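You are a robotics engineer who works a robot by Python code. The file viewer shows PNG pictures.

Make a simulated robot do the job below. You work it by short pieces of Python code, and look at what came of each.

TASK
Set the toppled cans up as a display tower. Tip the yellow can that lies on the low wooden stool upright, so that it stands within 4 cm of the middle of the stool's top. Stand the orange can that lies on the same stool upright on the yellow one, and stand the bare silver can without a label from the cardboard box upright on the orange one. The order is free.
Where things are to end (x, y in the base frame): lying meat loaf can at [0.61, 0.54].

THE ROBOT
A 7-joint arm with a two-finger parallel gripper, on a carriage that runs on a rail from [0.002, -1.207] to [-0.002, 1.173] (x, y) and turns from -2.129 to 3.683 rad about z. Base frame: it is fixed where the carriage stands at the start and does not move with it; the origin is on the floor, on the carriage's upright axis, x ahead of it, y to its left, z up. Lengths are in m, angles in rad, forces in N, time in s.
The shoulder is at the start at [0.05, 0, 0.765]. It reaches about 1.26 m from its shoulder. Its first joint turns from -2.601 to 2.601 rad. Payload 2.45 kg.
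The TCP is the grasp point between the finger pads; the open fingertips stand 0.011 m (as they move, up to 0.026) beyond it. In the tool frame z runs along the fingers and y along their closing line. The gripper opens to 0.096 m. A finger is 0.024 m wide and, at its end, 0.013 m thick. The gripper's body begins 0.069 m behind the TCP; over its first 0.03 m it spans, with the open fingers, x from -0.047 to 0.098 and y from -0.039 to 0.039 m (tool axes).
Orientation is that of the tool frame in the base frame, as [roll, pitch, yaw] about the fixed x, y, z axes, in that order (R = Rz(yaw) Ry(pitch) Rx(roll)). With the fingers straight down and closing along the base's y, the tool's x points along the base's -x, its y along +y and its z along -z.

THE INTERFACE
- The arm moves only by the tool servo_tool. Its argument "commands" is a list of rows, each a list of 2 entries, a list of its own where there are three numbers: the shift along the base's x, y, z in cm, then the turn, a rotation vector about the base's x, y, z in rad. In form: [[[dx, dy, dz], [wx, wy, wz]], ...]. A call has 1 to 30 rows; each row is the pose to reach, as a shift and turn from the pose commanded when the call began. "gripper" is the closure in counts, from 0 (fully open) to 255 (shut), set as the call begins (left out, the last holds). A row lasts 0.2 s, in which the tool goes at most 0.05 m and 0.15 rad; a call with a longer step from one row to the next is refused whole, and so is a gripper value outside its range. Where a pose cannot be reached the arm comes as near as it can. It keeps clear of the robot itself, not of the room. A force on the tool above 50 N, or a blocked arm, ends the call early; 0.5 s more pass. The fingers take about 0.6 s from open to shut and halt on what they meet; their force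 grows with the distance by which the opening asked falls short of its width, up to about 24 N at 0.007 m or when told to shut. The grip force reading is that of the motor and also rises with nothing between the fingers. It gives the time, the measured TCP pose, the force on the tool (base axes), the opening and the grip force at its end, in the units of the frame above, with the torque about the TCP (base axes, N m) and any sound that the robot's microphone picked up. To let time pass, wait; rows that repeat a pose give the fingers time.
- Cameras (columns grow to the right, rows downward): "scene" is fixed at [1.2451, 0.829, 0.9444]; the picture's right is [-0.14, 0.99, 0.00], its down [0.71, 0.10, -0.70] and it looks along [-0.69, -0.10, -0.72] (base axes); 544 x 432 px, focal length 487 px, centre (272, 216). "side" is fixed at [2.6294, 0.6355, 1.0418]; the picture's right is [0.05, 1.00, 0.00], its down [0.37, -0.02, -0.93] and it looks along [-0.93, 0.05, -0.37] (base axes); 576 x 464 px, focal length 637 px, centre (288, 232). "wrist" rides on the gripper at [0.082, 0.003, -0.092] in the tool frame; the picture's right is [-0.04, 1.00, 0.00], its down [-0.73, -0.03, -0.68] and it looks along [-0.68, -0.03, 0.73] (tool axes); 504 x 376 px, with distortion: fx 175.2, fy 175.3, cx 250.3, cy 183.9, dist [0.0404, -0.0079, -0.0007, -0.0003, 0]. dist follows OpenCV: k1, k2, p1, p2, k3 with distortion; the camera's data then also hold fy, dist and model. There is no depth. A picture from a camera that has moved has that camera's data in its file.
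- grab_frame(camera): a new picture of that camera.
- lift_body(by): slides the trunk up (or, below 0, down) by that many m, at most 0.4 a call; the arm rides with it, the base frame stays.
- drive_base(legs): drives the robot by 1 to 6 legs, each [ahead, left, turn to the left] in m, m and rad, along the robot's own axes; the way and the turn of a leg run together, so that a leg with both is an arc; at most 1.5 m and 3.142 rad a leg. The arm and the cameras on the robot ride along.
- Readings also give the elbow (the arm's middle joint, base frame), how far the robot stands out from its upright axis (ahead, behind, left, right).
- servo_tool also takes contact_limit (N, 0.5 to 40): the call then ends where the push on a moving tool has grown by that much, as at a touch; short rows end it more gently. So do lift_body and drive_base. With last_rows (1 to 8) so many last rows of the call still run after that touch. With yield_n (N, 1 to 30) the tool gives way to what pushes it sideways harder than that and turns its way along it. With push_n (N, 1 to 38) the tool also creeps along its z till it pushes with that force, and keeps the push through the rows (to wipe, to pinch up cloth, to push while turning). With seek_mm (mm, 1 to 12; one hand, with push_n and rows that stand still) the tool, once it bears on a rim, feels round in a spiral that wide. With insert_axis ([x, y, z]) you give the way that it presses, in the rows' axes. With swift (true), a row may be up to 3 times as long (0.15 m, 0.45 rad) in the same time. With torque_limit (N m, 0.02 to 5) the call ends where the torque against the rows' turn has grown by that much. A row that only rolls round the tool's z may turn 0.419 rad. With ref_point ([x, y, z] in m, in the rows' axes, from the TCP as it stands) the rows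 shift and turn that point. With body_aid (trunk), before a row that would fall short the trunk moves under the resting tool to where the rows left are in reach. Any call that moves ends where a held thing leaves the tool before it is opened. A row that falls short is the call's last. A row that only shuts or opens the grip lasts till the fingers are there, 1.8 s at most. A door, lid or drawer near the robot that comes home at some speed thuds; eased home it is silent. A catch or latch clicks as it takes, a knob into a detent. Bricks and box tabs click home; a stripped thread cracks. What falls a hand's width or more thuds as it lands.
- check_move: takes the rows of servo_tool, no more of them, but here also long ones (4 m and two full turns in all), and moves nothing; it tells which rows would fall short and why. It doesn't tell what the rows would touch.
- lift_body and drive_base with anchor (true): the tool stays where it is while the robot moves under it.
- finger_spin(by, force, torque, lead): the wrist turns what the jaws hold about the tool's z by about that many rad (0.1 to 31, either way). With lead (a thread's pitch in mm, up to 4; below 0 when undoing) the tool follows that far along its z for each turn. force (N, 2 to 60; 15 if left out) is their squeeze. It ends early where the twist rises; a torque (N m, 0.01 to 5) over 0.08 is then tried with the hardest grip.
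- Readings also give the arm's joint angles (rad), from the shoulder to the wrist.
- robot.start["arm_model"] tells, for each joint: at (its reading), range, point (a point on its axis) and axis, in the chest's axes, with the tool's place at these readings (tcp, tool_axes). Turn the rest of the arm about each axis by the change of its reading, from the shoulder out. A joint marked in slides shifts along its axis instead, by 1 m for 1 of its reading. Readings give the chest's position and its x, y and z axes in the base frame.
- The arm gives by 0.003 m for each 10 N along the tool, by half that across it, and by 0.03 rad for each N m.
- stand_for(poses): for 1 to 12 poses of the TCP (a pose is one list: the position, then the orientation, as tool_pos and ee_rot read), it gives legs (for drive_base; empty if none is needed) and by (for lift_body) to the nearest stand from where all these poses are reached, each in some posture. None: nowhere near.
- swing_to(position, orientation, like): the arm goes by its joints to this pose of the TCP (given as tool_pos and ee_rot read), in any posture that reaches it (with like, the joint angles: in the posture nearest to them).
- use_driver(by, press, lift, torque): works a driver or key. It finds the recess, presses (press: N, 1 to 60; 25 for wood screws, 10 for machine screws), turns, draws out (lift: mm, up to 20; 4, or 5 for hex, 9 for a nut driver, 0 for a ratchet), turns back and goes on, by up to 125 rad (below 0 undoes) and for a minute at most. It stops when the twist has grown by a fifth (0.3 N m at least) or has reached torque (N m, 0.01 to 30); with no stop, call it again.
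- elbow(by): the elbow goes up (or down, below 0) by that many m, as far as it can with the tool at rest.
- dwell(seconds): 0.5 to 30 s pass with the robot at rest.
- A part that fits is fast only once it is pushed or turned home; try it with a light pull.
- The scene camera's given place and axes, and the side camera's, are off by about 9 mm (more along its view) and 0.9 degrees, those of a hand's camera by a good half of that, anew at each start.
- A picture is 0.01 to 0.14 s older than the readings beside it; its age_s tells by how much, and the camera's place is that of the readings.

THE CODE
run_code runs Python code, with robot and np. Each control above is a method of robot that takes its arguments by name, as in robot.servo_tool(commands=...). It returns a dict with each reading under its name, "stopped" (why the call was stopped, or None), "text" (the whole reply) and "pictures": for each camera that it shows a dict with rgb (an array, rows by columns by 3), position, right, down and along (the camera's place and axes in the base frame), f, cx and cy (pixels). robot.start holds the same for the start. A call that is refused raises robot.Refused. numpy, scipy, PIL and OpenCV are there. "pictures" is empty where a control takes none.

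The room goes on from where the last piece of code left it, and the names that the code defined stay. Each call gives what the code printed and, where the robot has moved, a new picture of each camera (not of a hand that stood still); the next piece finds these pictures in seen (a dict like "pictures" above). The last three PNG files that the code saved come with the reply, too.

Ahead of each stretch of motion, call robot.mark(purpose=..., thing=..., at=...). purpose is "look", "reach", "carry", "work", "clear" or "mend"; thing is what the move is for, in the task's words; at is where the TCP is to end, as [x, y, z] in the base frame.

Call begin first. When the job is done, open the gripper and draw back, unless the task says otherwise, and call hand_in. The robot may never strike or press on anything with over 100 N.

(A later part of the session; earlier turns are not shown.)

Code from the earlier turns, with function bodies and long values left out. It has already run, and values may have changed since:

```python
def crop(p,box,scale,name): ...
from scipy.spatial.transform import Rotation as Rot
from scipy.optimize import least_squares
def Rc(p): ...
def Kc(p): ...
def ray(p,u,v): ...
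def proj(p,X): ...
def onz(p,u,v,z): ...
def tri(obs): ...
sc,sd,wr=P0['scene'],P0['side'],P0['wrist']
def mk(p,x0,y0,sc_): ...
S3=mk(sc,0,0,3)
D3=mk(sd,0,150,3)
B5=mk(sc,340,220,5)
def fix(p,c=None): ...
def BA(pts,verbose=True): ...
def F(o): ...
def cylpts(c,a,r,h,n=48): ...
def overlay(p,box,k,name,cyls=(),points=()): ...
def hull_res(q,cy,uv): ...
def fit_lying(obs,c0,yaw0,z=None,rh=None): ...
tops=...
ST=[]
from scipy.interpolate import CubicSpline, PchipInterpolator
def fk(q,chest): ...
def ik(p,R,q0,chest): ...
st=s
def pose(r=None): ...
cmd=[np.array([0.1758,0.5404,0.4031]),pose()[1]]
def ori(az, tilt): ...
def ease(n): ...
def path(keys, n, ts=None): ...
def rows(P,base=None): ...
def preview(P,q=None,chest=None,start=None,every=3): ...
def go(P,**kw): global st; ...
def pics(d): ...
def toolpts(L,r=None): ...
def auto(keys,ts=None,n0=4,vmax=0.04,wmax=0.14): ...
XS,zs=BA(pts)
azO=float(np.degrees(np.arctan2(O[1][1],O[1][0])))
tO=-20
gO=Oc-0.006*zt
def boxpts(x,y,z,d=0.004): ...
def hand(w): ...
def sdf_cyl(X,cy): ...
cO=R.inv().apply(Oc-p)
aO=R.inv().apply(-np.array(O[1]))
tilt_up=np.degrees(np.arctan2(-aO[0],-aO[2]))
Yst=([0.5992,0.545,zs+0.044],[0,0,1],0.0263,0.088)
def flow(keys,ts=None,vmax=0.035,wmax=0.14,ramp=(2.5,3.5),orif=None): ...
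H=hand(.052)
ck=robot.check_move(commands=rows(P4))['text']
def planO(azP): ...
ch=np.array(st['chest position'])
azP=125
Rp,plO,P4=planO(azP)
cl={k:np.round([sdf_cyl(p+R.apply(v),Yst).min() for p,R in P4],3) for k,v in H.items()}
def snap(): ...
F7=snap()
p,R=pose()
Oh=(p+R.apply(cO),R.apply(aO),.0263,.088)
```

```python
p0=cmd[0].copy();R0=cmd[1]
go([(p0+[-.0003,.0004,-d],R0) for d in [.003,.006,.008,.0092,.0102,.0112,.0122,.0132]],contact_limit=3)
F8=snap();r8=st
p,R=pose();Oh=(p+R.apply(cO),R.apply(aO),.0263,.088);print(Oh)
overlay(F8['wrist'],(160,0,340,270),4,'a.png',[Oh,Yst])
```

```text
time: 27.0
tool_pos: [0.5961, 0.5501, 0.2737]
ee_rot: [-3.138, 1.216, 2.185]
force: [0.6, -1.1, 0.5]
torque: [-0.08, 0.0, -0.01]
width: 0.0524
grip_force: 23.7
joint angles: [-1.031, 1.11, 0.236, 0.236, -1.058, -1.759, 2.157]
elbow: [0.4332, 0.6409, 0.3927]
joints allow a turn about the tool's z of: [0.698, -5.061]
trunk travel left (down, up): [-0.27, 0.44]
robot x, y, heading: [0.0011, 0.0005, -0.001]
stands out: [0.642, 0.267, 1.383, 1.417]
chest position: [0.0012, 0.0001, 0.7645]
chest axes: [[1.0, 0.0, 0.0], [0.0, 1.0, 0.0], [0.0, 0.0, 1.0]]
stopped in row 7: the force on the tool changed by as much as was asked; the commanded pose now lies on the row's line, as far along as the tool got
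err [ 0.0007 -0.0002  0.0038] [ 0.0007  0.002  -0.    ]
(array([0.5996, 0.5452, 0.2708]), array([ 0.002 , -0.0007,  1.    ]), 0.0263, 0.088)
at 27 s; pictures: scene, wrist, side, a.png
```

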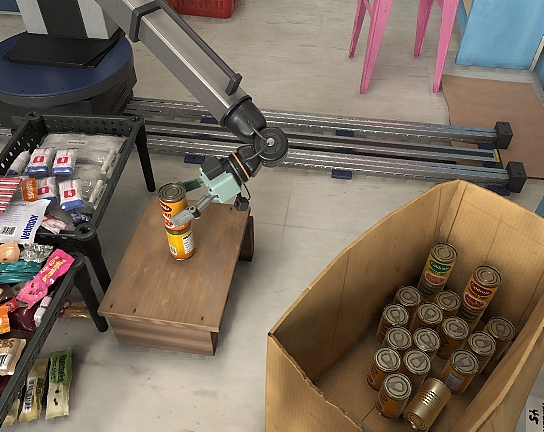

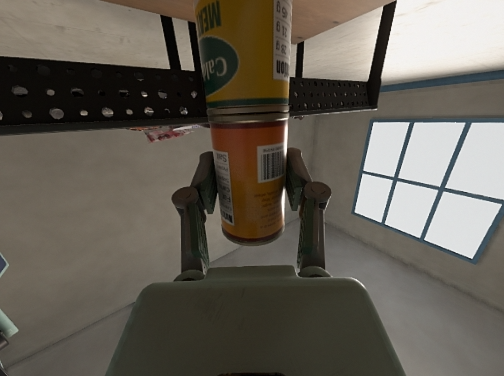

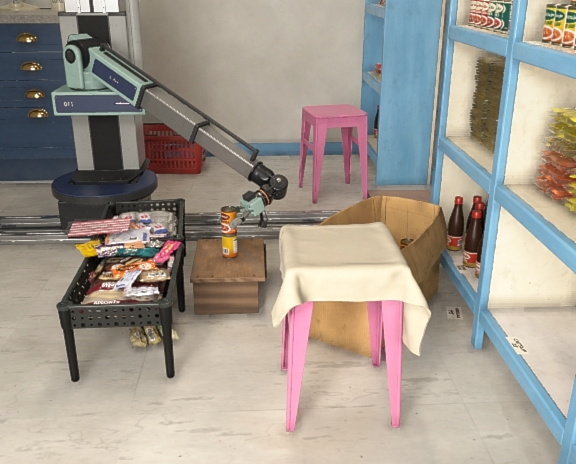

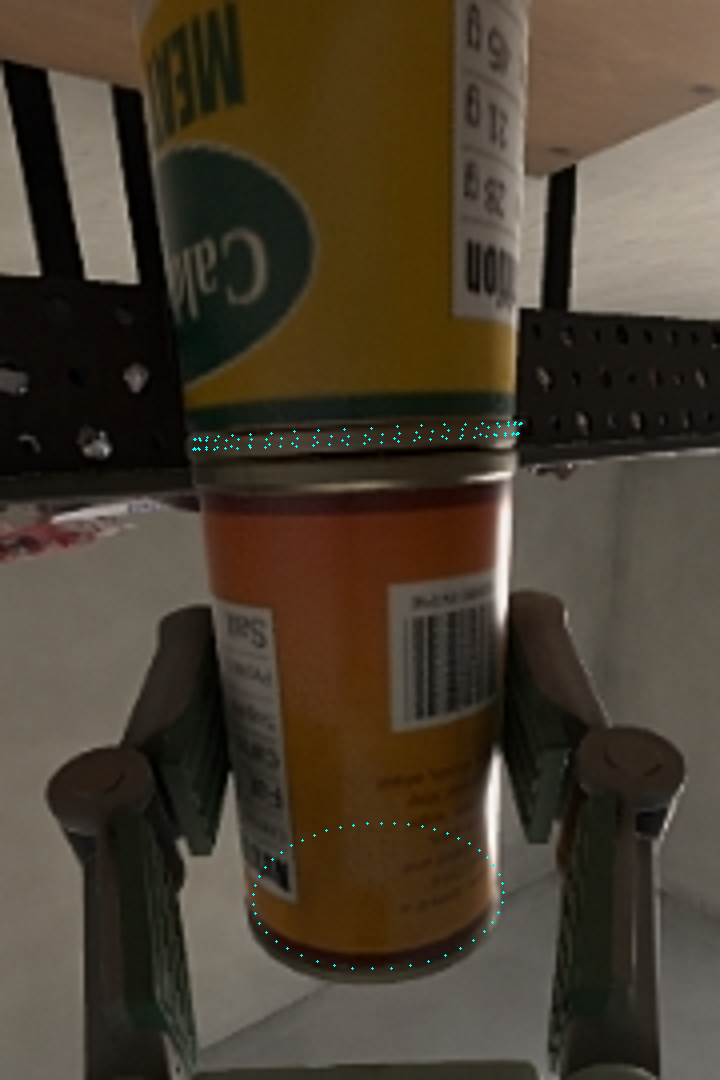

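```python
zt=cmd[1].as_matrix()[:,2];b1=cmd[0]-0.07*zt
mid=np.array([0.60,0.76,0.43])
P5=flow([(*cmd[0],azP,tilt_up),(*b1,azP,tilt_up-4),(0.56,0.68,0.37,135,35),(*mid,146,0)],[0,.25,.62,1])
preview(P5)
Tw=([0.5994,0.5451,zs+0.088],[0,0,1],0.0263,0.176)
H=hand(.085);print({k:np.round([sdf_cyl(p+R.apply(v),Tw).min() for p,R in P5],3) for k,v in H.items()})
ck=robot.check_move(commands=rows(P5))['text'];print(ck)
assert ck.startswith('every')
robot.mark(purpose='clear',thing='orange can',at=[float(v) for v in mid])
go([tuple(cmd)],gripper=30)
assert st['width']>0.08
go(P5)
```

```text
0 [0.5903 0.556  0.2754] wrist [0.4738 0.7224 0.3505] [-1.04  1.11  0.24  0.24 -1.05 -1.77  2.16]
3 [0.5585 0.62   0.31  ] wrist [0.4466 0.7754 0.4111] [-1.1   1.19  0.24  0.24 -0.93 -1.77  2.14]
6 [0.5594 0.6637 0.3547] wrist [0.4606 0.7717 0.5142] [-1.08  1.29  0.22  0.22 -0.69 -1.59  2.01]
9 [0.5675 0.7091 0.3935] wrist [0.5048 0.7637 0.5934] [-1.03  1.38  0.22  0.22 -0.39 -1.46  1.81]
12 [0.5929 0.7502 0.4235] wrist [0.5793 0.7599 0.6394] [-0.96  1.44  0.24  0.24 -0.08 -1.44  1.59]
14 [0.6  0.76 0.43] wrist [0.6    0.76   0.6466] [-0.95  1.45  0.24  0.24 -0.   -1.45  1.54]
max step [np.float64(0.03175016277426529), 0.12344346822057431]
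{'f+1': array([0.015, 0.015, 0.033, 0.058, 0.076, 0.094, 0.112, 0.132, 0.152,
       0.172, 0.193, 0.212, 0.227, 0.237, 0.24 ]), 'f-1': array([0.017, 0.023, 0.038, 0.046, 0.054, 0.065, 0.077, 0.09 , 0.105,
       0.119, 0.133, 0.147, 0.158, 0.166, 0.169]), 'body': array([0.044, 0.065, 0.095, 0.118, 0.133, 0.146, 0.158, 0.17 , 0.182,
       0.193, 0.204, 0.214, 0.222, 0.228, 0.23 ]), 'cam': array([0.085, 0.106, 0.137, 0.16 , 0.175, 0.188, 0.201, 0.217, 0.234,
       0.249, 0.263, 0.276, 0.287, 0.293, 0.295])}
every row is in reach
time: 27.8
tool_pos: [0.5961, 0.5501, 0.2736]
ee_rot: [-3.136, 1.216, 2.185]
force: [0.4, -0.4, -0.4]
mean force: [-0.32, -0.35, 0.07]
torque: [-0.01, -0.02, -0.03]
width: 0.0844
grip_force: 0.2
joint angles: [-1.031, 1.11, 0.236, 0.236, -1.058, -1.759, 2.157]
elbow: [0.4332, 0.6409, 0.3927]
joints allow a turn about the tool's z of: [0.698, -5.061]
trunk travel left (down, up): [-0.27, 0.44]
robot x, y, heading: [0.0011, 0.0005, -0.001]
stands out: [0.651, 0.267, 1.383, 1.417]
chest position: [0.0012, 0.0001, 0.7645]
chest axes: [[1.0, 0.0, 0.0], [0.0, 1.0, 0.0], [0.0, 0.0, 1.0]]
err [ 0.      0.     -0.0001] [-0.0004  0.0006 -0.0019]
time: 31.3
tool_pos: [0.6018, 0.7589, 0.4318]
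ee_rot: [3.139, 0.003, 2.552]
force: [-0.2, -0.8, 0.1]
torque: [0.0, 0.0, 0.0]
width: 0.0844
grip_force: 0.0
joint angles: [-0.942, 1.447, 0.243, 0.243, -0.002, -1.443, 1.534]
elbow: [0.5419, 0.6795, 0.6589]
joints allow a turn about the tool's z of: [1.396, -4.538]
trunk travel left (down, up): [-0.27, 0.44]
robot x, y, heading: [0.0011, 0.0005, -0.001]
stands out: [0.653, 0.267, 1.383, 1.417]
chest position: [0.0012, 0.0001, 0.7645]
chest axes: [[1.0, 0.0, 0.0], [0.0, 1.0, 0.0], [0.0, 0.0, 1.0]]
err [ 0.0018 -0.0011  0.0018] [ 0.0005 -0.0039  0.0038]
at 31 s; pictures: scene, wrist, side
```

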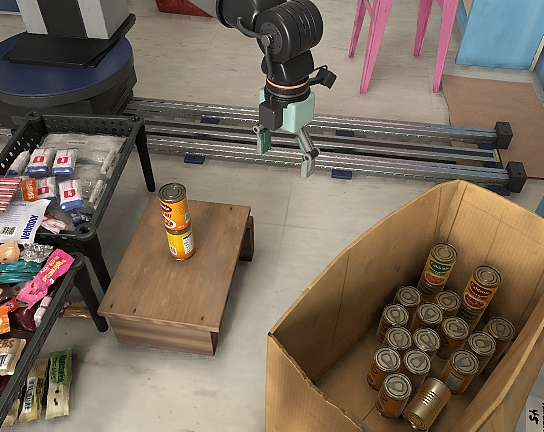

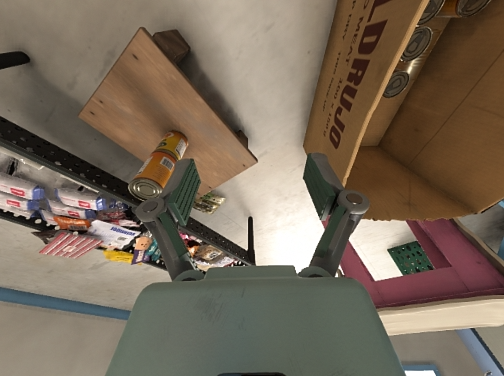

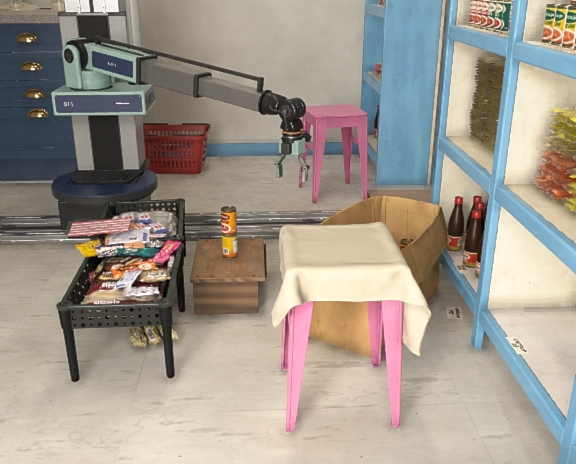

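```python
F9=pics(seen);r9=st
def bright(p,g=0.65):
    q=dict(p);q['rgb']=255*(np.asarray(p['rgb'],float)/255)**g;return q
crop(bright(F9['wrist']),(290,0,504,240),5,'a.png')
crop(sd,(300,185,460,365),6,'b.png')
B12=mk(sc,385,360,12)
Sobs=[[B12(*q) for q in [(510,215),(560,203),(660,240),(750,315),(797,400),(660,615),(530,815),(440,838),(340,815),(250,735),(214,645),(360,428)]]]
Sv=fit_lying(Sobs,[.8,1.06,.03],2.55,0.004,rh=(.0263,.088))
fit_lying(Sobs,[.8,1.06,.03],2.55,0.004)
# rim of the near long wall from two views
Lsc=[S3(*q) for q in [(1380,540),(1325,553),(1180,637),(1090,700),(1000,775),(925,862),(806,1000)]]
for q in [(1110,143),(1040,175),(965,220)]:
    best=None
    for a,b in zip(Lsc,Lsc[1:]):
        for t in np.linspace(0,1,30):
            X,e=tri([F((sc,a[1]+(b[1]-a[1])*t,a[2]+(b[2]-a[2])*t)),F(D3(*q))])
            if best is None or e[0]<best[1]: best=(X,e[0])
    print(best)
```

```text
[0.8054 1.0697 0.03   2.5476 0.027  0.088 ] 145.96412129842523 1.531482899825221
[0.8052 1.0699 0.0296 2.5573 0.0256 0.0887] 146.52476400730188 1.4809267506382753
(array([0.5125, 1.039 , 0.3173]), 0.0006)
(array([0.6028, 0.9444, 0.3114]), 0.0001)
(array([0.7301, 0.8466, 0.3077]), 0.0)
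at 31 s; pictures: a.png, b.png
```

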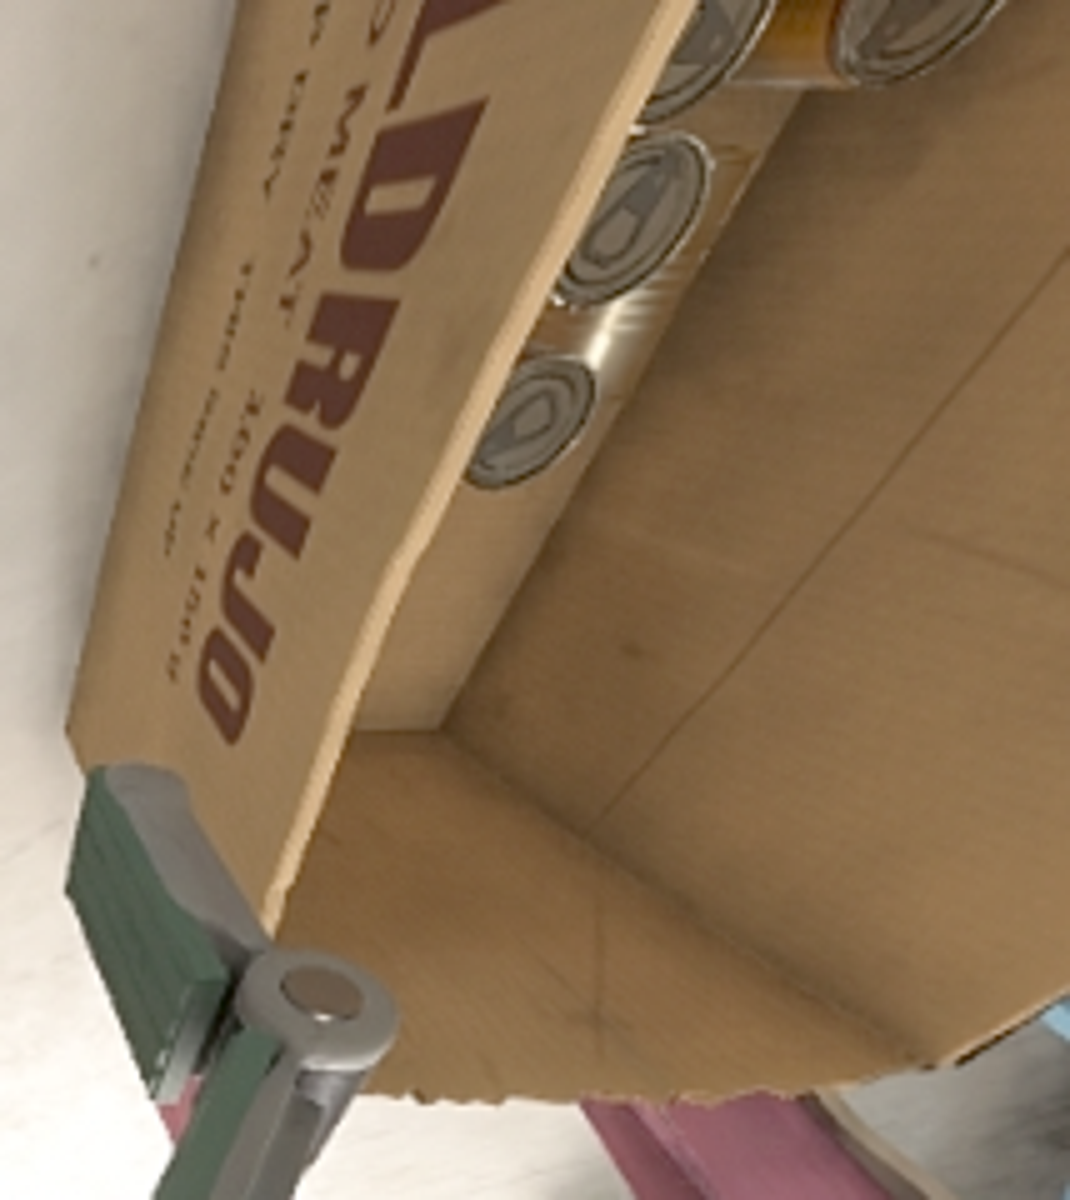

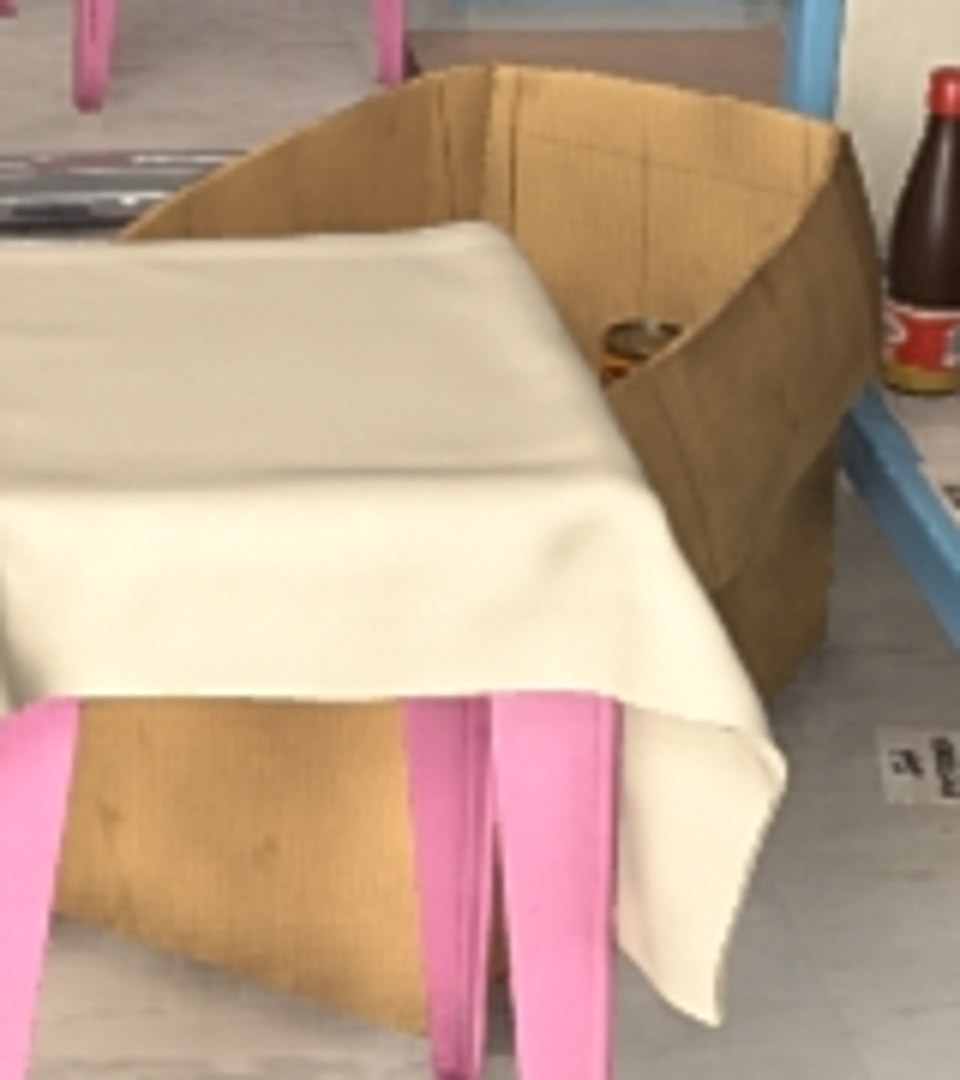

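```python
W9=mk(F9['wrist'],290,0,5)
Sc=np.array(Sv[0]);ax=np.array([np.cos(np.radians(144)),np.sin(np.radians(144)),0]);nx=np.array([ax[1],-ax[0],0])
loc=lambda X:np.array([(X-Sc)@ax,(X-Sc)@nx,X[2]])
for q in [(800,95),(620,415),(540,545),(440,728)]:
    X=onz(*F(W9(*q)),0.004);print('wall foot wrist',X,loc(X))
for q in [(1370,1280),(1440,1170)]:
    X=onz(*F(S3(*q)),0.004);print('wall foot scene',X,loc(X))
for a,b in [((384,709),(634,219)),((287,832),(528,422))]:
    X,e=tri([F(B5(*a)),F(W9(*b))]);print('can top',X,e,loc(X))
for t in tops: print(loc(onz(*F(B5(*t)),0.092)))
for q in [(1630,960),(1505,1195),(1420,1294)]: print('rim',loc(onz(*F(S3(*q)),0.305)))
for q in [(1280,235),(1205,298)]: print('rim side',loc(onz(*F(D3(*q)),0.305)))
print('corner',loc(onz(*F(W9(940,1068)),.305)))
for yb in (.7,.8,.9):
    ch=np.array([0,yb,.7645])
    for t in (0,-15,-30): print(yb,t,np.round(ik(Sc+[0,0,.006],ori(144,t),[-.3,1,.2,.2,0,-1,1],ch),2))
    for az,t in ((110,90),(144,90),(144,70),(250,-90),(290,-90)): print('  place',az,t,np.round(ik(np.array([.6,.545,.36]),ori(az,t),[0,1,.1,.1,-1 if t>0 else 1,-1,1],ch),2))
```

```text
wall foot wrist [0.7967 1.1506 0.004 ] [0.0546 0.0603 0.004 ]
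wall foot wrist [0.8941 1.0802 0.004 ] [-0.0656  0.0606  0.004 ]
wall foot wrist [0.945 1.039 0.004] [-0.131   0.0572  0.004 ]
wall foot wrist [1.042  0.9709 0.004 ] [-0.2495  0.0591  0.004 ]
wall foot scene [0.8299 1.1291 0.004 ] [0.015  0.0625 0.004 ]
wall foot scene [0.7482 1.1834 0.004 ] [0.1131 0.0583 0.004 ]
can top [0.7567 1.0407 0.0947] [0.0016, 0.0016] [ 0.0223 -0.0521  0.0947]
can top [0.8117 1.002  0.0933] [0.0001, 0.0001] [-0.0449 -0.0511  0.0933]
[ 0.1369 -0.1504  0.092 ]
[ 0.1873 -0.085   0.092 ]
[ 0.0818 -0.1426  0.092 ]
[ 0.1331 -0.0941  0.092 ]
[ 0.139  -0.0397  0.092 ]
[0.202  0.0259 0.092 ]
[ 0.0407 -0.1075  0.092 ]
[ 0.0766 -0.0665  0.092 ]
[0.1465 0.0145 0.092 ]
[-0.0134 -0.0968  0.092 ]
[ 0.0224 -0.0533  0.092 ]
[0.0862 0.0111 0.092 ]
[-0.0443 -0.0513  0.092 ]
rim [0.0886 0.0746 0.305 ]
rim [-0.0717  0.087   0.305 ]
rim [-0.1384  0.0816  0.305 ]
rim side [0.0806 0.0709 0.305 ]
rim side [-0.1173  0.0726  0.305 ]
corner [-0.2283  0.0827  0.305 ]
0.7 0 [-0.46  1.02  0.26  0.26 -0.   -1.02  1.08]
0.7 -15 [-0.4   1.03  0.28  0.28  0.24 -1.18  0.92]
0.7 -30 [-0.35  1.03  0.29  0.29  0.44 -1.36  0.81]
  place 110 90 [-0.1   0.87  0.08  0.08 -1.73 -1.38  2.29]
  place 144 90 [ 0.07  0.75  0.05  0.05 -2.44 -0.95  2.69]
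  place 144 70 [ 0.09  0.86  0.02  0.02 -2.07 -0.58  2.35]
  place 250 -90 [-0.08  1.    0.14  0.14 -1.33 -1.93 -0.95]
  place 290 -90 [-0.1   0.87  0.08  0.08  1.41  1.38  2.29]
0.8 0 [-0.34  1.    0.25  0.25 -0.   -1.    0.97]
0.8 -15 [-0.29  1.01  0.26  0.26  0.22 -1.19  0.81]
0.8 -30 [-0.24  1.01  0.28  0.28  0.4  -1.39  0.72]
  place 110 90 [ 0.11  0.87  0.08  0.08 -1.88 -1.23  2.33]
  place 144 90 [ 0.33  0.77  0.05  0.05 -2.73 -0.84  2.86]
  place 144 70 [ 0.34  0.89  0.03  0.03 -2.41 -0.42  2.56]
  place 250 -90 [ 0.08  1.    0.14  0.14 -1.42 -1.79 -0.98]
  place 290 -90 [0.11 0.87 0.08 0.08 1.26 1.23 2.33]
0.9 0 [-0.22  0.99  0.23  0.23 -0.   -0.99  0.85]
0.9 -15 [-0.17  1.    0.25  0.25  0.2  -1.19  0.71]
0.9 -30 [-0.13  1.    0.27  0.27  0.35 -1.41  0.62]
  place 110 90 [ 0.31  0.89  0.09  0.09 -2.02 -1.08  2.37]
  place 144 90 [ 0.55  0.83  0.07  0.07  0.12  0.75 -0.09]
  place 144 70 [ 0.55  0.94  0.05  0.05 -2.88 -0.29  2.91]
  place 250 -90 [ 0.24  1.01  0.15  0.15 -1.51 -1.66 -1.01]
  place 290 -90 [0.31 0.89 0.09 0.09 1.12 1.08 2.37]
at 31 s; pictures: none, as the robot has not moved
```

```python
robot.mark(purpose='reach',thing='bare silver can',at=[float(v) for v in cmd[0]])
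st=robot.drive_base(legs=[[0,0.82,0]],anchor=True);print(st['text'])
cmd[:]=pose()
```

```text
time: 47.9
tool_pos: [0.6018, 0.7491, 0.4314]
ee_rot: [3.138, 0.001, 2.55]
force: [-0.4, -0.5, -0.8]
torque: [0.02, -0.02, 0.0]
width: 0.0844
grip_force: 0.0
joint angles: [0.108, 1.363, 0.054, 0.054, 0.002, -1.36, 0.482]
elbow: [0.505, 0.7592, 0.6641]
trunk travel left (down, up): [-0.27, 0.44]
robot x, y, heading: [-0.0002, 0.8126, -0.002]
stands out: [0.651, 0.267, 0.574, 2.226]
chest position: [-0.0012, 0.81, 0.7645]
chest axes: [[1.0, 0.0, 0.0], [0.0, 1.0, 0.0], [0.0, 0.0, 1.0]]
at 48 s; pictures: scene, wrist, side
```

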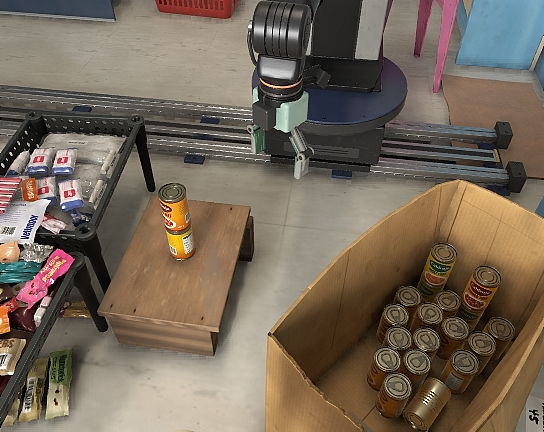

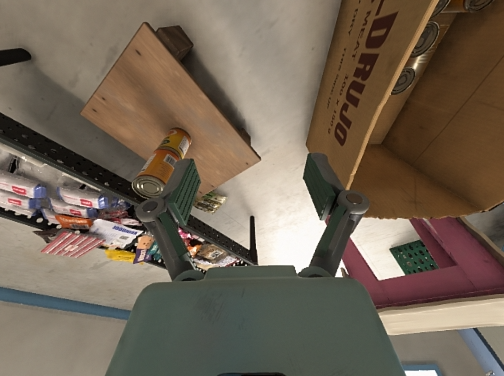

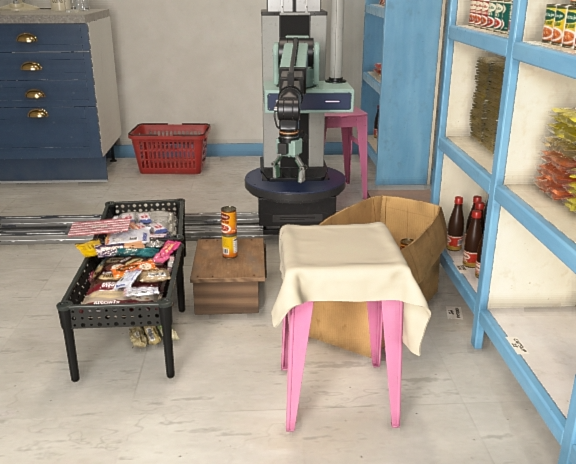

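```python
F10=pics(seen);r10=st
Wd=lambda a,n,z:np.r_[(Sc+a*ax+n*nx)[:2],z]
e1=Wd(-.02,-.035,.36);e2=Wd(-.015,-.008,.17)
P6=flow([(*cmd[0],146,0),(.72,.92,.42,145,0),(*e1,144,0),(*e2,144,0)],[0,.35,.62,1],vmax=.042)
preview(P6)
ck=robot.check_move(commands=rows(P6+[(Wd(-.012,0,.07),ori(144,0)),(Wd(-.11,0,.07),ori(144,0)),(Wd(-.10,0,.035),ori(144,-12))]))['text'];print(ck)
assert ck.startswith('every')
robot.mark(purpose='reach',thing='bare silver can',at=[float(v) for v in Wd(-.012,0,.08)])
go(P6,gripper=205)
F11=snap();r11=st
overlay(F10['wrist'],(60,10,330,220),4,'c.png',[Tw],[XS[k] for k in ['n1','n2','n3','n5','fl','fr','nr']])
overlay(bright(F11['wrist']),(130,0,380,190),5,'a.png',[Sv]+ST[-4:])
crop(F11['scene'],(330,150,544,400),4,'b.png')
```

```text
0 [0.6073 0.7573 0.4314] wrist [0.6073 0.7573 0.648 ] [ 0.09  1.37  0.06  0.06 -0.   -1.37  0.5 ]
3 [0.6647 0.8414 0.4281] wrist [0.6647 0.8414 0.6447] [-0.05  1.38  0.08  0.08 -0.   -1.38  0.65]
6 [0.7315 0.9358 0.417 ] wrist [0.7315 0.9358 0.6336] [-0.18  1.38  0.12  0.12 -0.   -1.38  0.8 ]
9 [0.7954 1.0211 0.373 ] wrist [0.7954 1.0211 0.5896] [-0.28  1.35  0.17  0.17 -0.   -1.35  0.9 ]
12 [0.8108 1.0499 0.2633] wrist [0.8108 1.0499 0.4799] [-0.31  1.23  0.19  0.19 -0.   -1.23  0.93]
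15 [0.8128 1.0544 0.1774] wrist [0.8128 1.0544 0.394 ] [-0.31  1.14  0.21  0.21 -0.   -1.14  0.94]
16 [0.8128 1.0545 0.17  ] wrist [0.8128 1.0545 0.3866] [-0.31  1.13  0.21  0.21 -0.   -1.13  0.94]
max step [np.float64(0.03877028723534524), 0.005047696207838411]
every row is in reach
time: 51.6
tool_pos: [0.8123, 1.055, 0.1709]
ee_rot: [-3.138, 0.001, 2.514]
force: [0.8, -0.1, 0.3]
torque: [-0.02, 0.0, 0.01]
width: 0.0184
grip_force: 0.0
joint angles: [-0.311, 1.131, 0.215, 0.215, -0.002, -1.136, 0.939]
elbow: [0.7279, 1.026, 0.4289]
joints allow a turn about the tool's z of: [1.92, -3.84]
trunk travel left (down, up): [-0.27, 0.44]
robot x, y, heading: [-0.0002, 0.8126, -0.002]
stands out: [0.862, 0.267, 0.574, 2.226]
chest position: [-0.0012, 0.8101, 0.7646]
chest axes: [[1.0, 0.0, 0.0], [0.0, 1.0, 0.0], [0.0, 0.0, 1.0]]
err [-0.0005  0.0005  0.0009] [-0.0035  0.0013  0.0007]
at 52 s; pictures: scene, wrist, side, c.png, a.png, b.png
```

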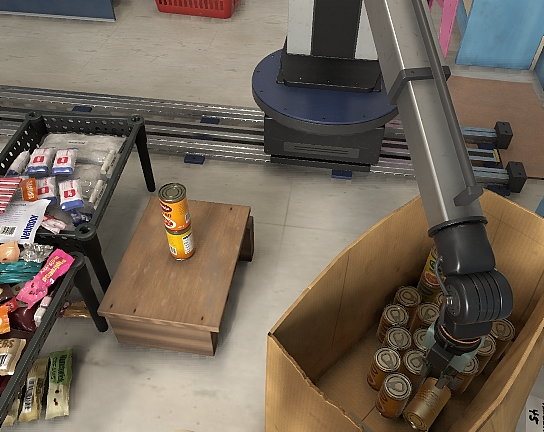

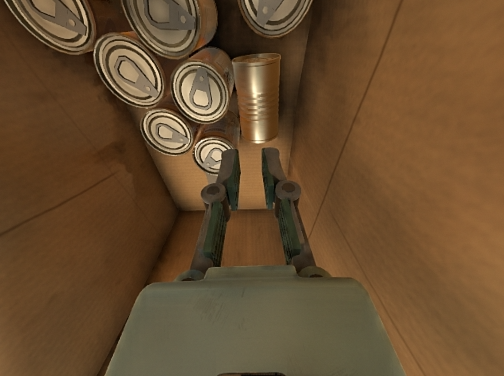

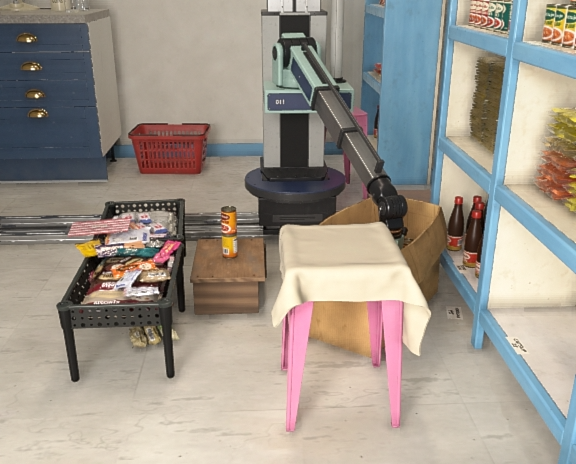

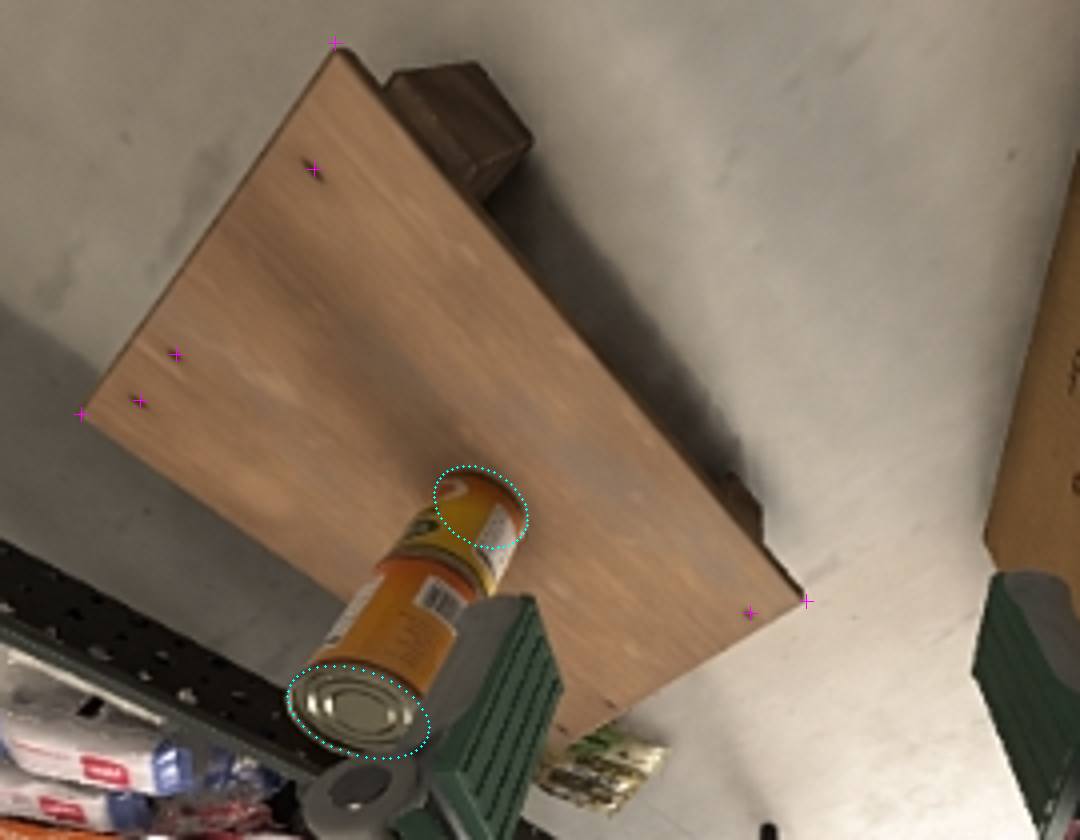

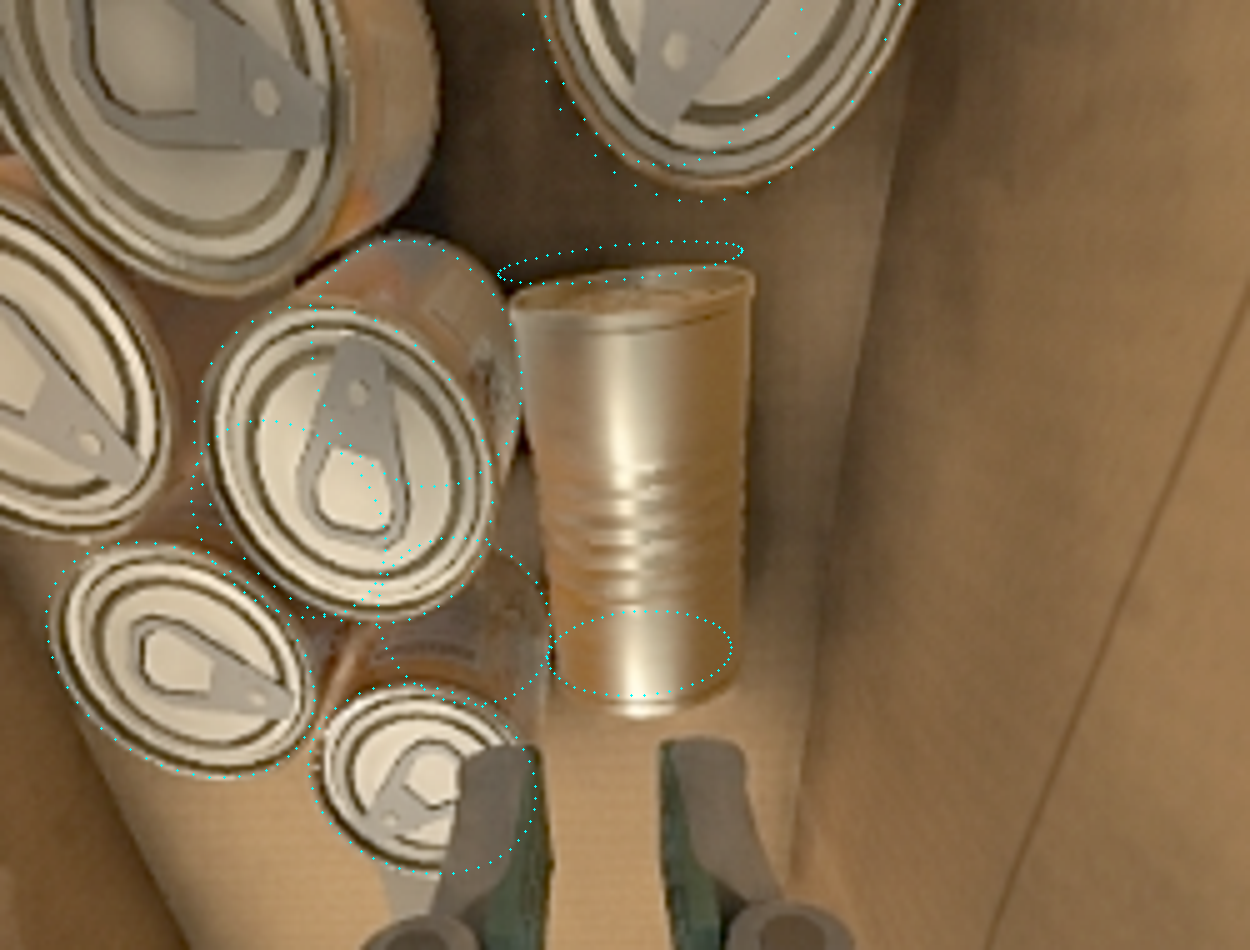

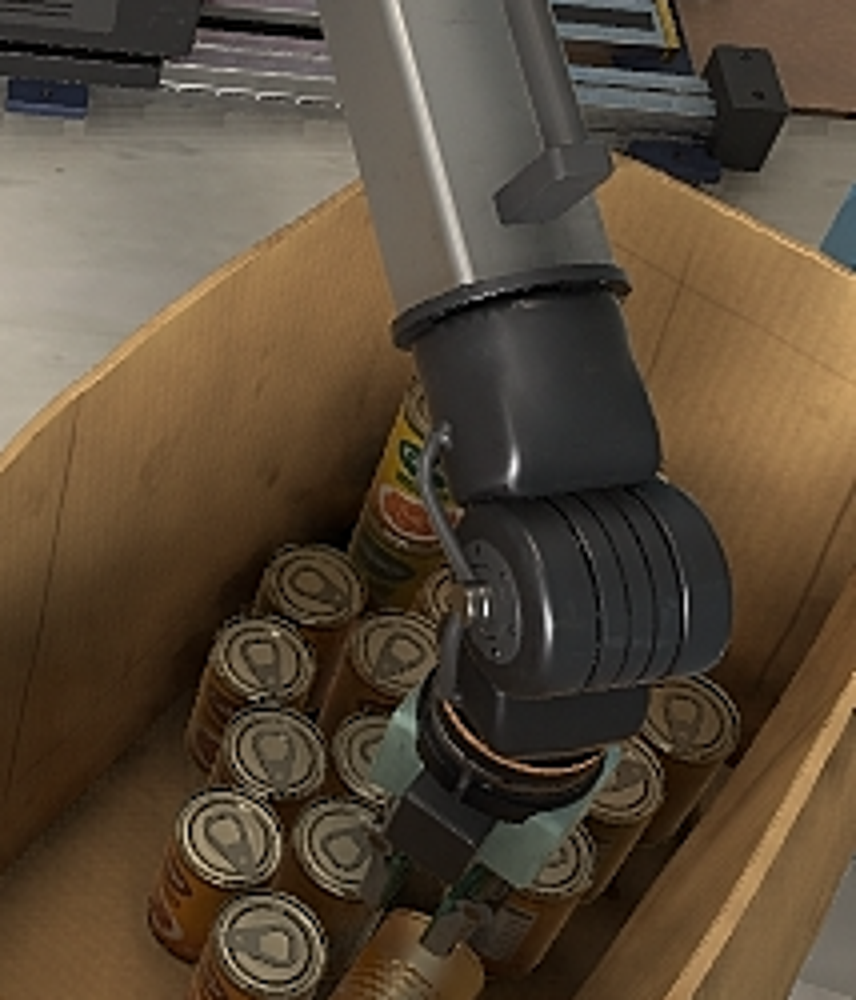

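```python
W11=mk(F11['wrist'],130,0,5)
Sobs2=Sobs+[[W11(*q) for q in [(510,298),(560,281),(630,269),(700,263),(755,277),(747,480),(742,680),(700,708),(640,718),(580,706),(552,672),(535,480)]]]
Sv2=fit_lying(Sobs2,Sv[0],2.55);print(loc(np.array(Sv2[0])))
Sv2=fit_lying(Sobs2,Sv[0],2.55,0.005);print(loc(np.array(Sv2[0])))
def fit_top(obs,c0):
    def res(x):
        r=[]
        for o in obs[0]:
            X=onz(*F(o),x[2]);r.append((np.linalg.norm(X[:2]-x[:2])-x[3])/.0005)
        r+=list((onz(*F(obs[1]),x[2])[:2]-x[:2])/.001);return r
    o=least_squares(res,[c0[0],c0[1],.093,.026],x_scale=.01,diff_step=1e-5);print(o.x,loc(o.x[:3]));return ([o.x[0],o.x[1],o.x[2]-.044],[0,0,1],o.x[3],.088)
N1=fit_top(([W11(*q) for q in [(325,304),(240,345),(207,440),(240,540),(310,603),(385,619),(460,575),(492,480),(465,385),(400,323)]],B5(384,709)),ST[10][0])
N2=fit_top(([W11(*q) for q in [(410,685),(345,703),(316,760),(345,830),(420,871),(480,708),(513,743)]],B5(287,832)),ST[12][0])
N3=fit_top(([W11(*q) for q in [(538,0),(570,105),(630,170),(710,193),(800,160),(870,90),(917,0)]],B5(623,710)),ST[11][0])
for q in [(912,60),(880,240),(840,450),(815,680),(795,870)]: print('wall foot',loc(onz(*F(W11(*q)),.005)))
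print('corner',loc(onz(fix(F11['wrist']),180,210,.005)))
wm=dict(F11['wrist']);wm['rgb']=np.mean([robot.grab_frame(camera='wrist')['pictures']['wrist']['rgb'] for i in range(3)],0)
crop(bright(wm),(222,42,292,82),16,'a.png')
overlay(bright(wm),(170,20,330,190),6,'b.png',[Sv2,N1,N2,N3])
p,R=pose();wc=p+R.apply([0,0,-.2166]);j1=st['joint angles'][0]
overlay(F11['scene'],(400,200,544,400),5,'c.png',[(wc,[np.sin(j1),np.cos(j1),0],.038,.08)],[Wd(a,.075,.305) for a in (-.1,-.05,0,.05)])
```

```text
[0.8093 1.0692 0.0369 2.5481 0.0259 0.0875] 145.99254383467863 1.74302089362601
[-0.0035  0.0019  0.0369]
[0.8094 1.0691 0.0359 2.5478 0.0262 0.0874] 145.98033903733173 2.088954318642948
[-0.0036  0.0019  0.0359]
[0.7575 1.0403 0.0936 0.0258] [ 0.0214 -0.052   0.0936]
[0.8119 1.0018 0.0939 0.0254] [-0.0452 -0.0512  0.0939]
[0.7445 1.1298 0.0951 0.0264] [0.0846 0.0128 0.0951]
wall foot [0.0713 0.0616 0.005 ]
wall foot [0.0421 0.0603 0.005 ]
wall foot [-0.0018  0.0575  0.005 ]
wall foot [-0.069   0.0593  0.005 ]
wall foot [-0.1487  0.0614  0.005 ]
corner [-0.2483 -0.1819  0.005 ]
at 52 s; pictures: a.png, b.png, c.png
```

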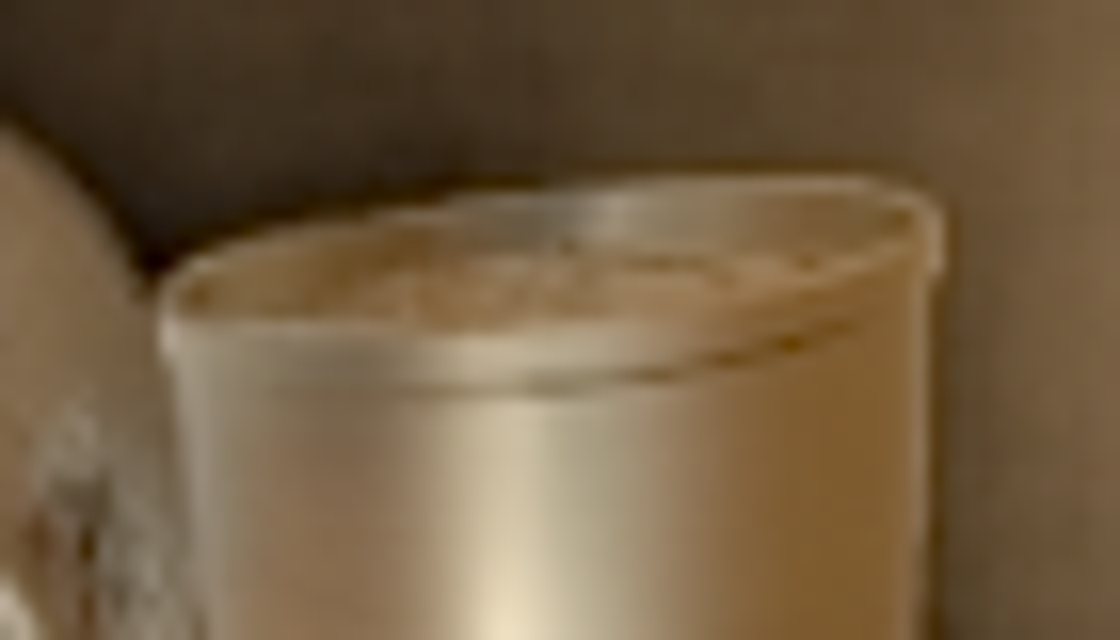

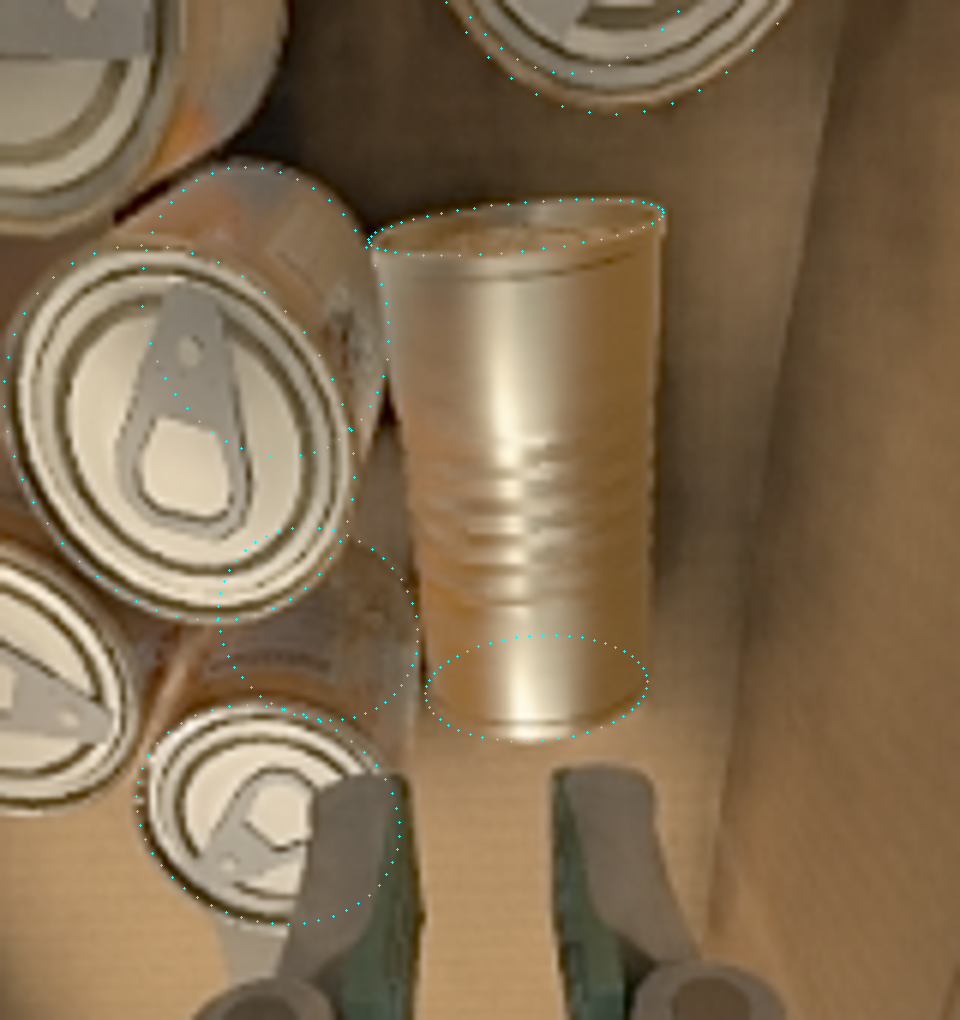

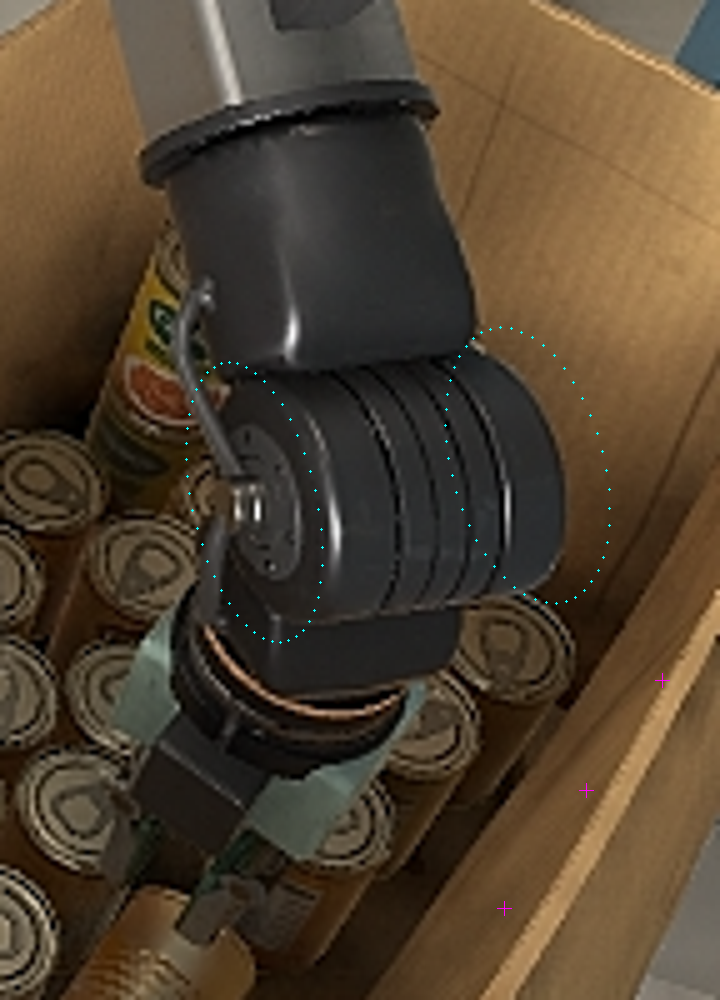

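```python
p,R=pose()
for q in [(467,752),(440,860),(432,910),(742,745),(755,840),(790,905)]:
    o,r=ray(*F(W11(*q)));o=R.inv().apply(o-p);r=R.inv().apply(r);print('finger edge',o+r*(0.012-o[0])/r[0])
azS=145.5
H=hand(.015)
for a,n in [(-.012,.0025),(-.03,.004),(-.045,.0045),(-.06,.005)]:
    print(a,{k:round(float(min(sdf_cyl(Wd(a,n,.083)+ori(azS,0).apply(v),c).min() for c in (N1,N2,N3))),4) for k,v in H.items()})
top=Wd(-.012,.0025,.094)
robot.mark(purpose='reach',thing='bare silver can',at=[float(v) for v in Wd(-.012,.0025,.085)])
go(flow([(*cmd[0],144,0),(*Wd(-.012,.002,.125),azS,0),(*top,azS,0)],vmax=.02),gripper=214)
assert not st['stopped']
print(loc(pose()[0]))
go([(top-[0,0,d],cmd[1]) for d in [.003,.006,.008,.010,.0115,.013,.0145,.016]],contact_limit=4)
print(loc(pose()[0]))
F12=snap();r12=st
overlay(bright(F12['wrist']),(130,20,380,260),4,'a.png',[Sv2,N1,N2])
```

```text
finger edge [ 0.012  -0.0206  0.0213]
finger edge [ 0.012  -0.0214 -0.0055]
finger edge [ 0.012  -0.0211 -0.0156]
finger edge [0.012  0.022  0.0201]
finger edge [ 0.012   0.0208 -0.0038]
finger edge [ 0.012   0.0233 -0.0171]
-0.012 {'f+1': 0.0394, 'f-1': 0.0094, 'body': 0.0581, 'cam': 0.0659}
-0.03 {'f+1': 0.0377, 'f-1': 0.005, 'body': 0.0581, 'cam': 0.0659}
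-0.045 {'f+1': 0.0378, 'f-1': 0.0051, 'body': 0.0581, 'cam': 0.0659}
-0.06 {'f+1': 0.038, 'f-1': 0.0055, 'body': 0.0581, 'cam': 0.0666}
time: 53.5
tool_pos: [0.8173, 1.0644, 0.0935]
ee_rot: [3.14, 0.005, 2.538]
force: [-0.8, -0.1, 1.1]
torque: [0.0, 0.0, 0.01]
width: 0.0153
grip_force: 0.1
joint angles: [-0.323, 1.059, 0.234, 0.234, -0.003, -1.054, 0.927]
elbow: [0.7338, 1.0376, 0.3572]
joints allow a turn about the tool's z of: [2.094, -3.84]
trunk travel left (down, up): [-0.27, 0.44]
robot x, y, heading: [-0.0002, 0.8126, -0.002]
stands out: [0.865, 0.267, 0.574, 2.226]
chest position: [-0.0012, 0.8101, 0.7646]
chest axes: [[1.0, 0.0, 0.0], [0.0, 1.0, 0.0], [0.0, 0.0, 1.0]]
err [ 0.0007 -0.0003 -0.0005] [-0.0015 -0.005  -0.0015]
[-0.0128  0.0027  0.0935]
time: 55.5
tool_pos: [0.8158, 1.0663, 0.0842]
ee_rot: [3.14, 0.005, 2.538]
force: [0.0, -0.1, 1.0]
torque: [-0.01, 0.0, 0.02]
width: 0.0155
grip_force: 0.1
joint angles: [-0.323, 1.049, 0.236, 0.236, -0.003, -1.045, 0.927]
elbow: [0.7309, 1.0393, 0.3487]
joints allow a turn about the tool's z of: [2.094, -3.84]
trunk travel left (down, up): [-0.27, 0.44]
robot x, y, heading: [-0.0002, 0.8126, -0.002]
stands out: [0.865, 0.267, 0.574, 2.226]
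chest position: [-0.0012, 0.8101, 0.7645]
chest axes: [[1.0, -0.0001, 0.0], [0.0001, 1.0, 0.0], [0.0, 0.0, 1.0]]
stopped in row 8: the force on the tool changed by as much as was asked; the commanded pose now lies on the row's line, as far along as the tool got
err [-0.0008  0.0016  0.0062] [-0.0015 -0.005  -0.0015]
[-0.0105  0.0033  0.0842]
at 56 s; pictures: scene, wrist, side, a.png
```

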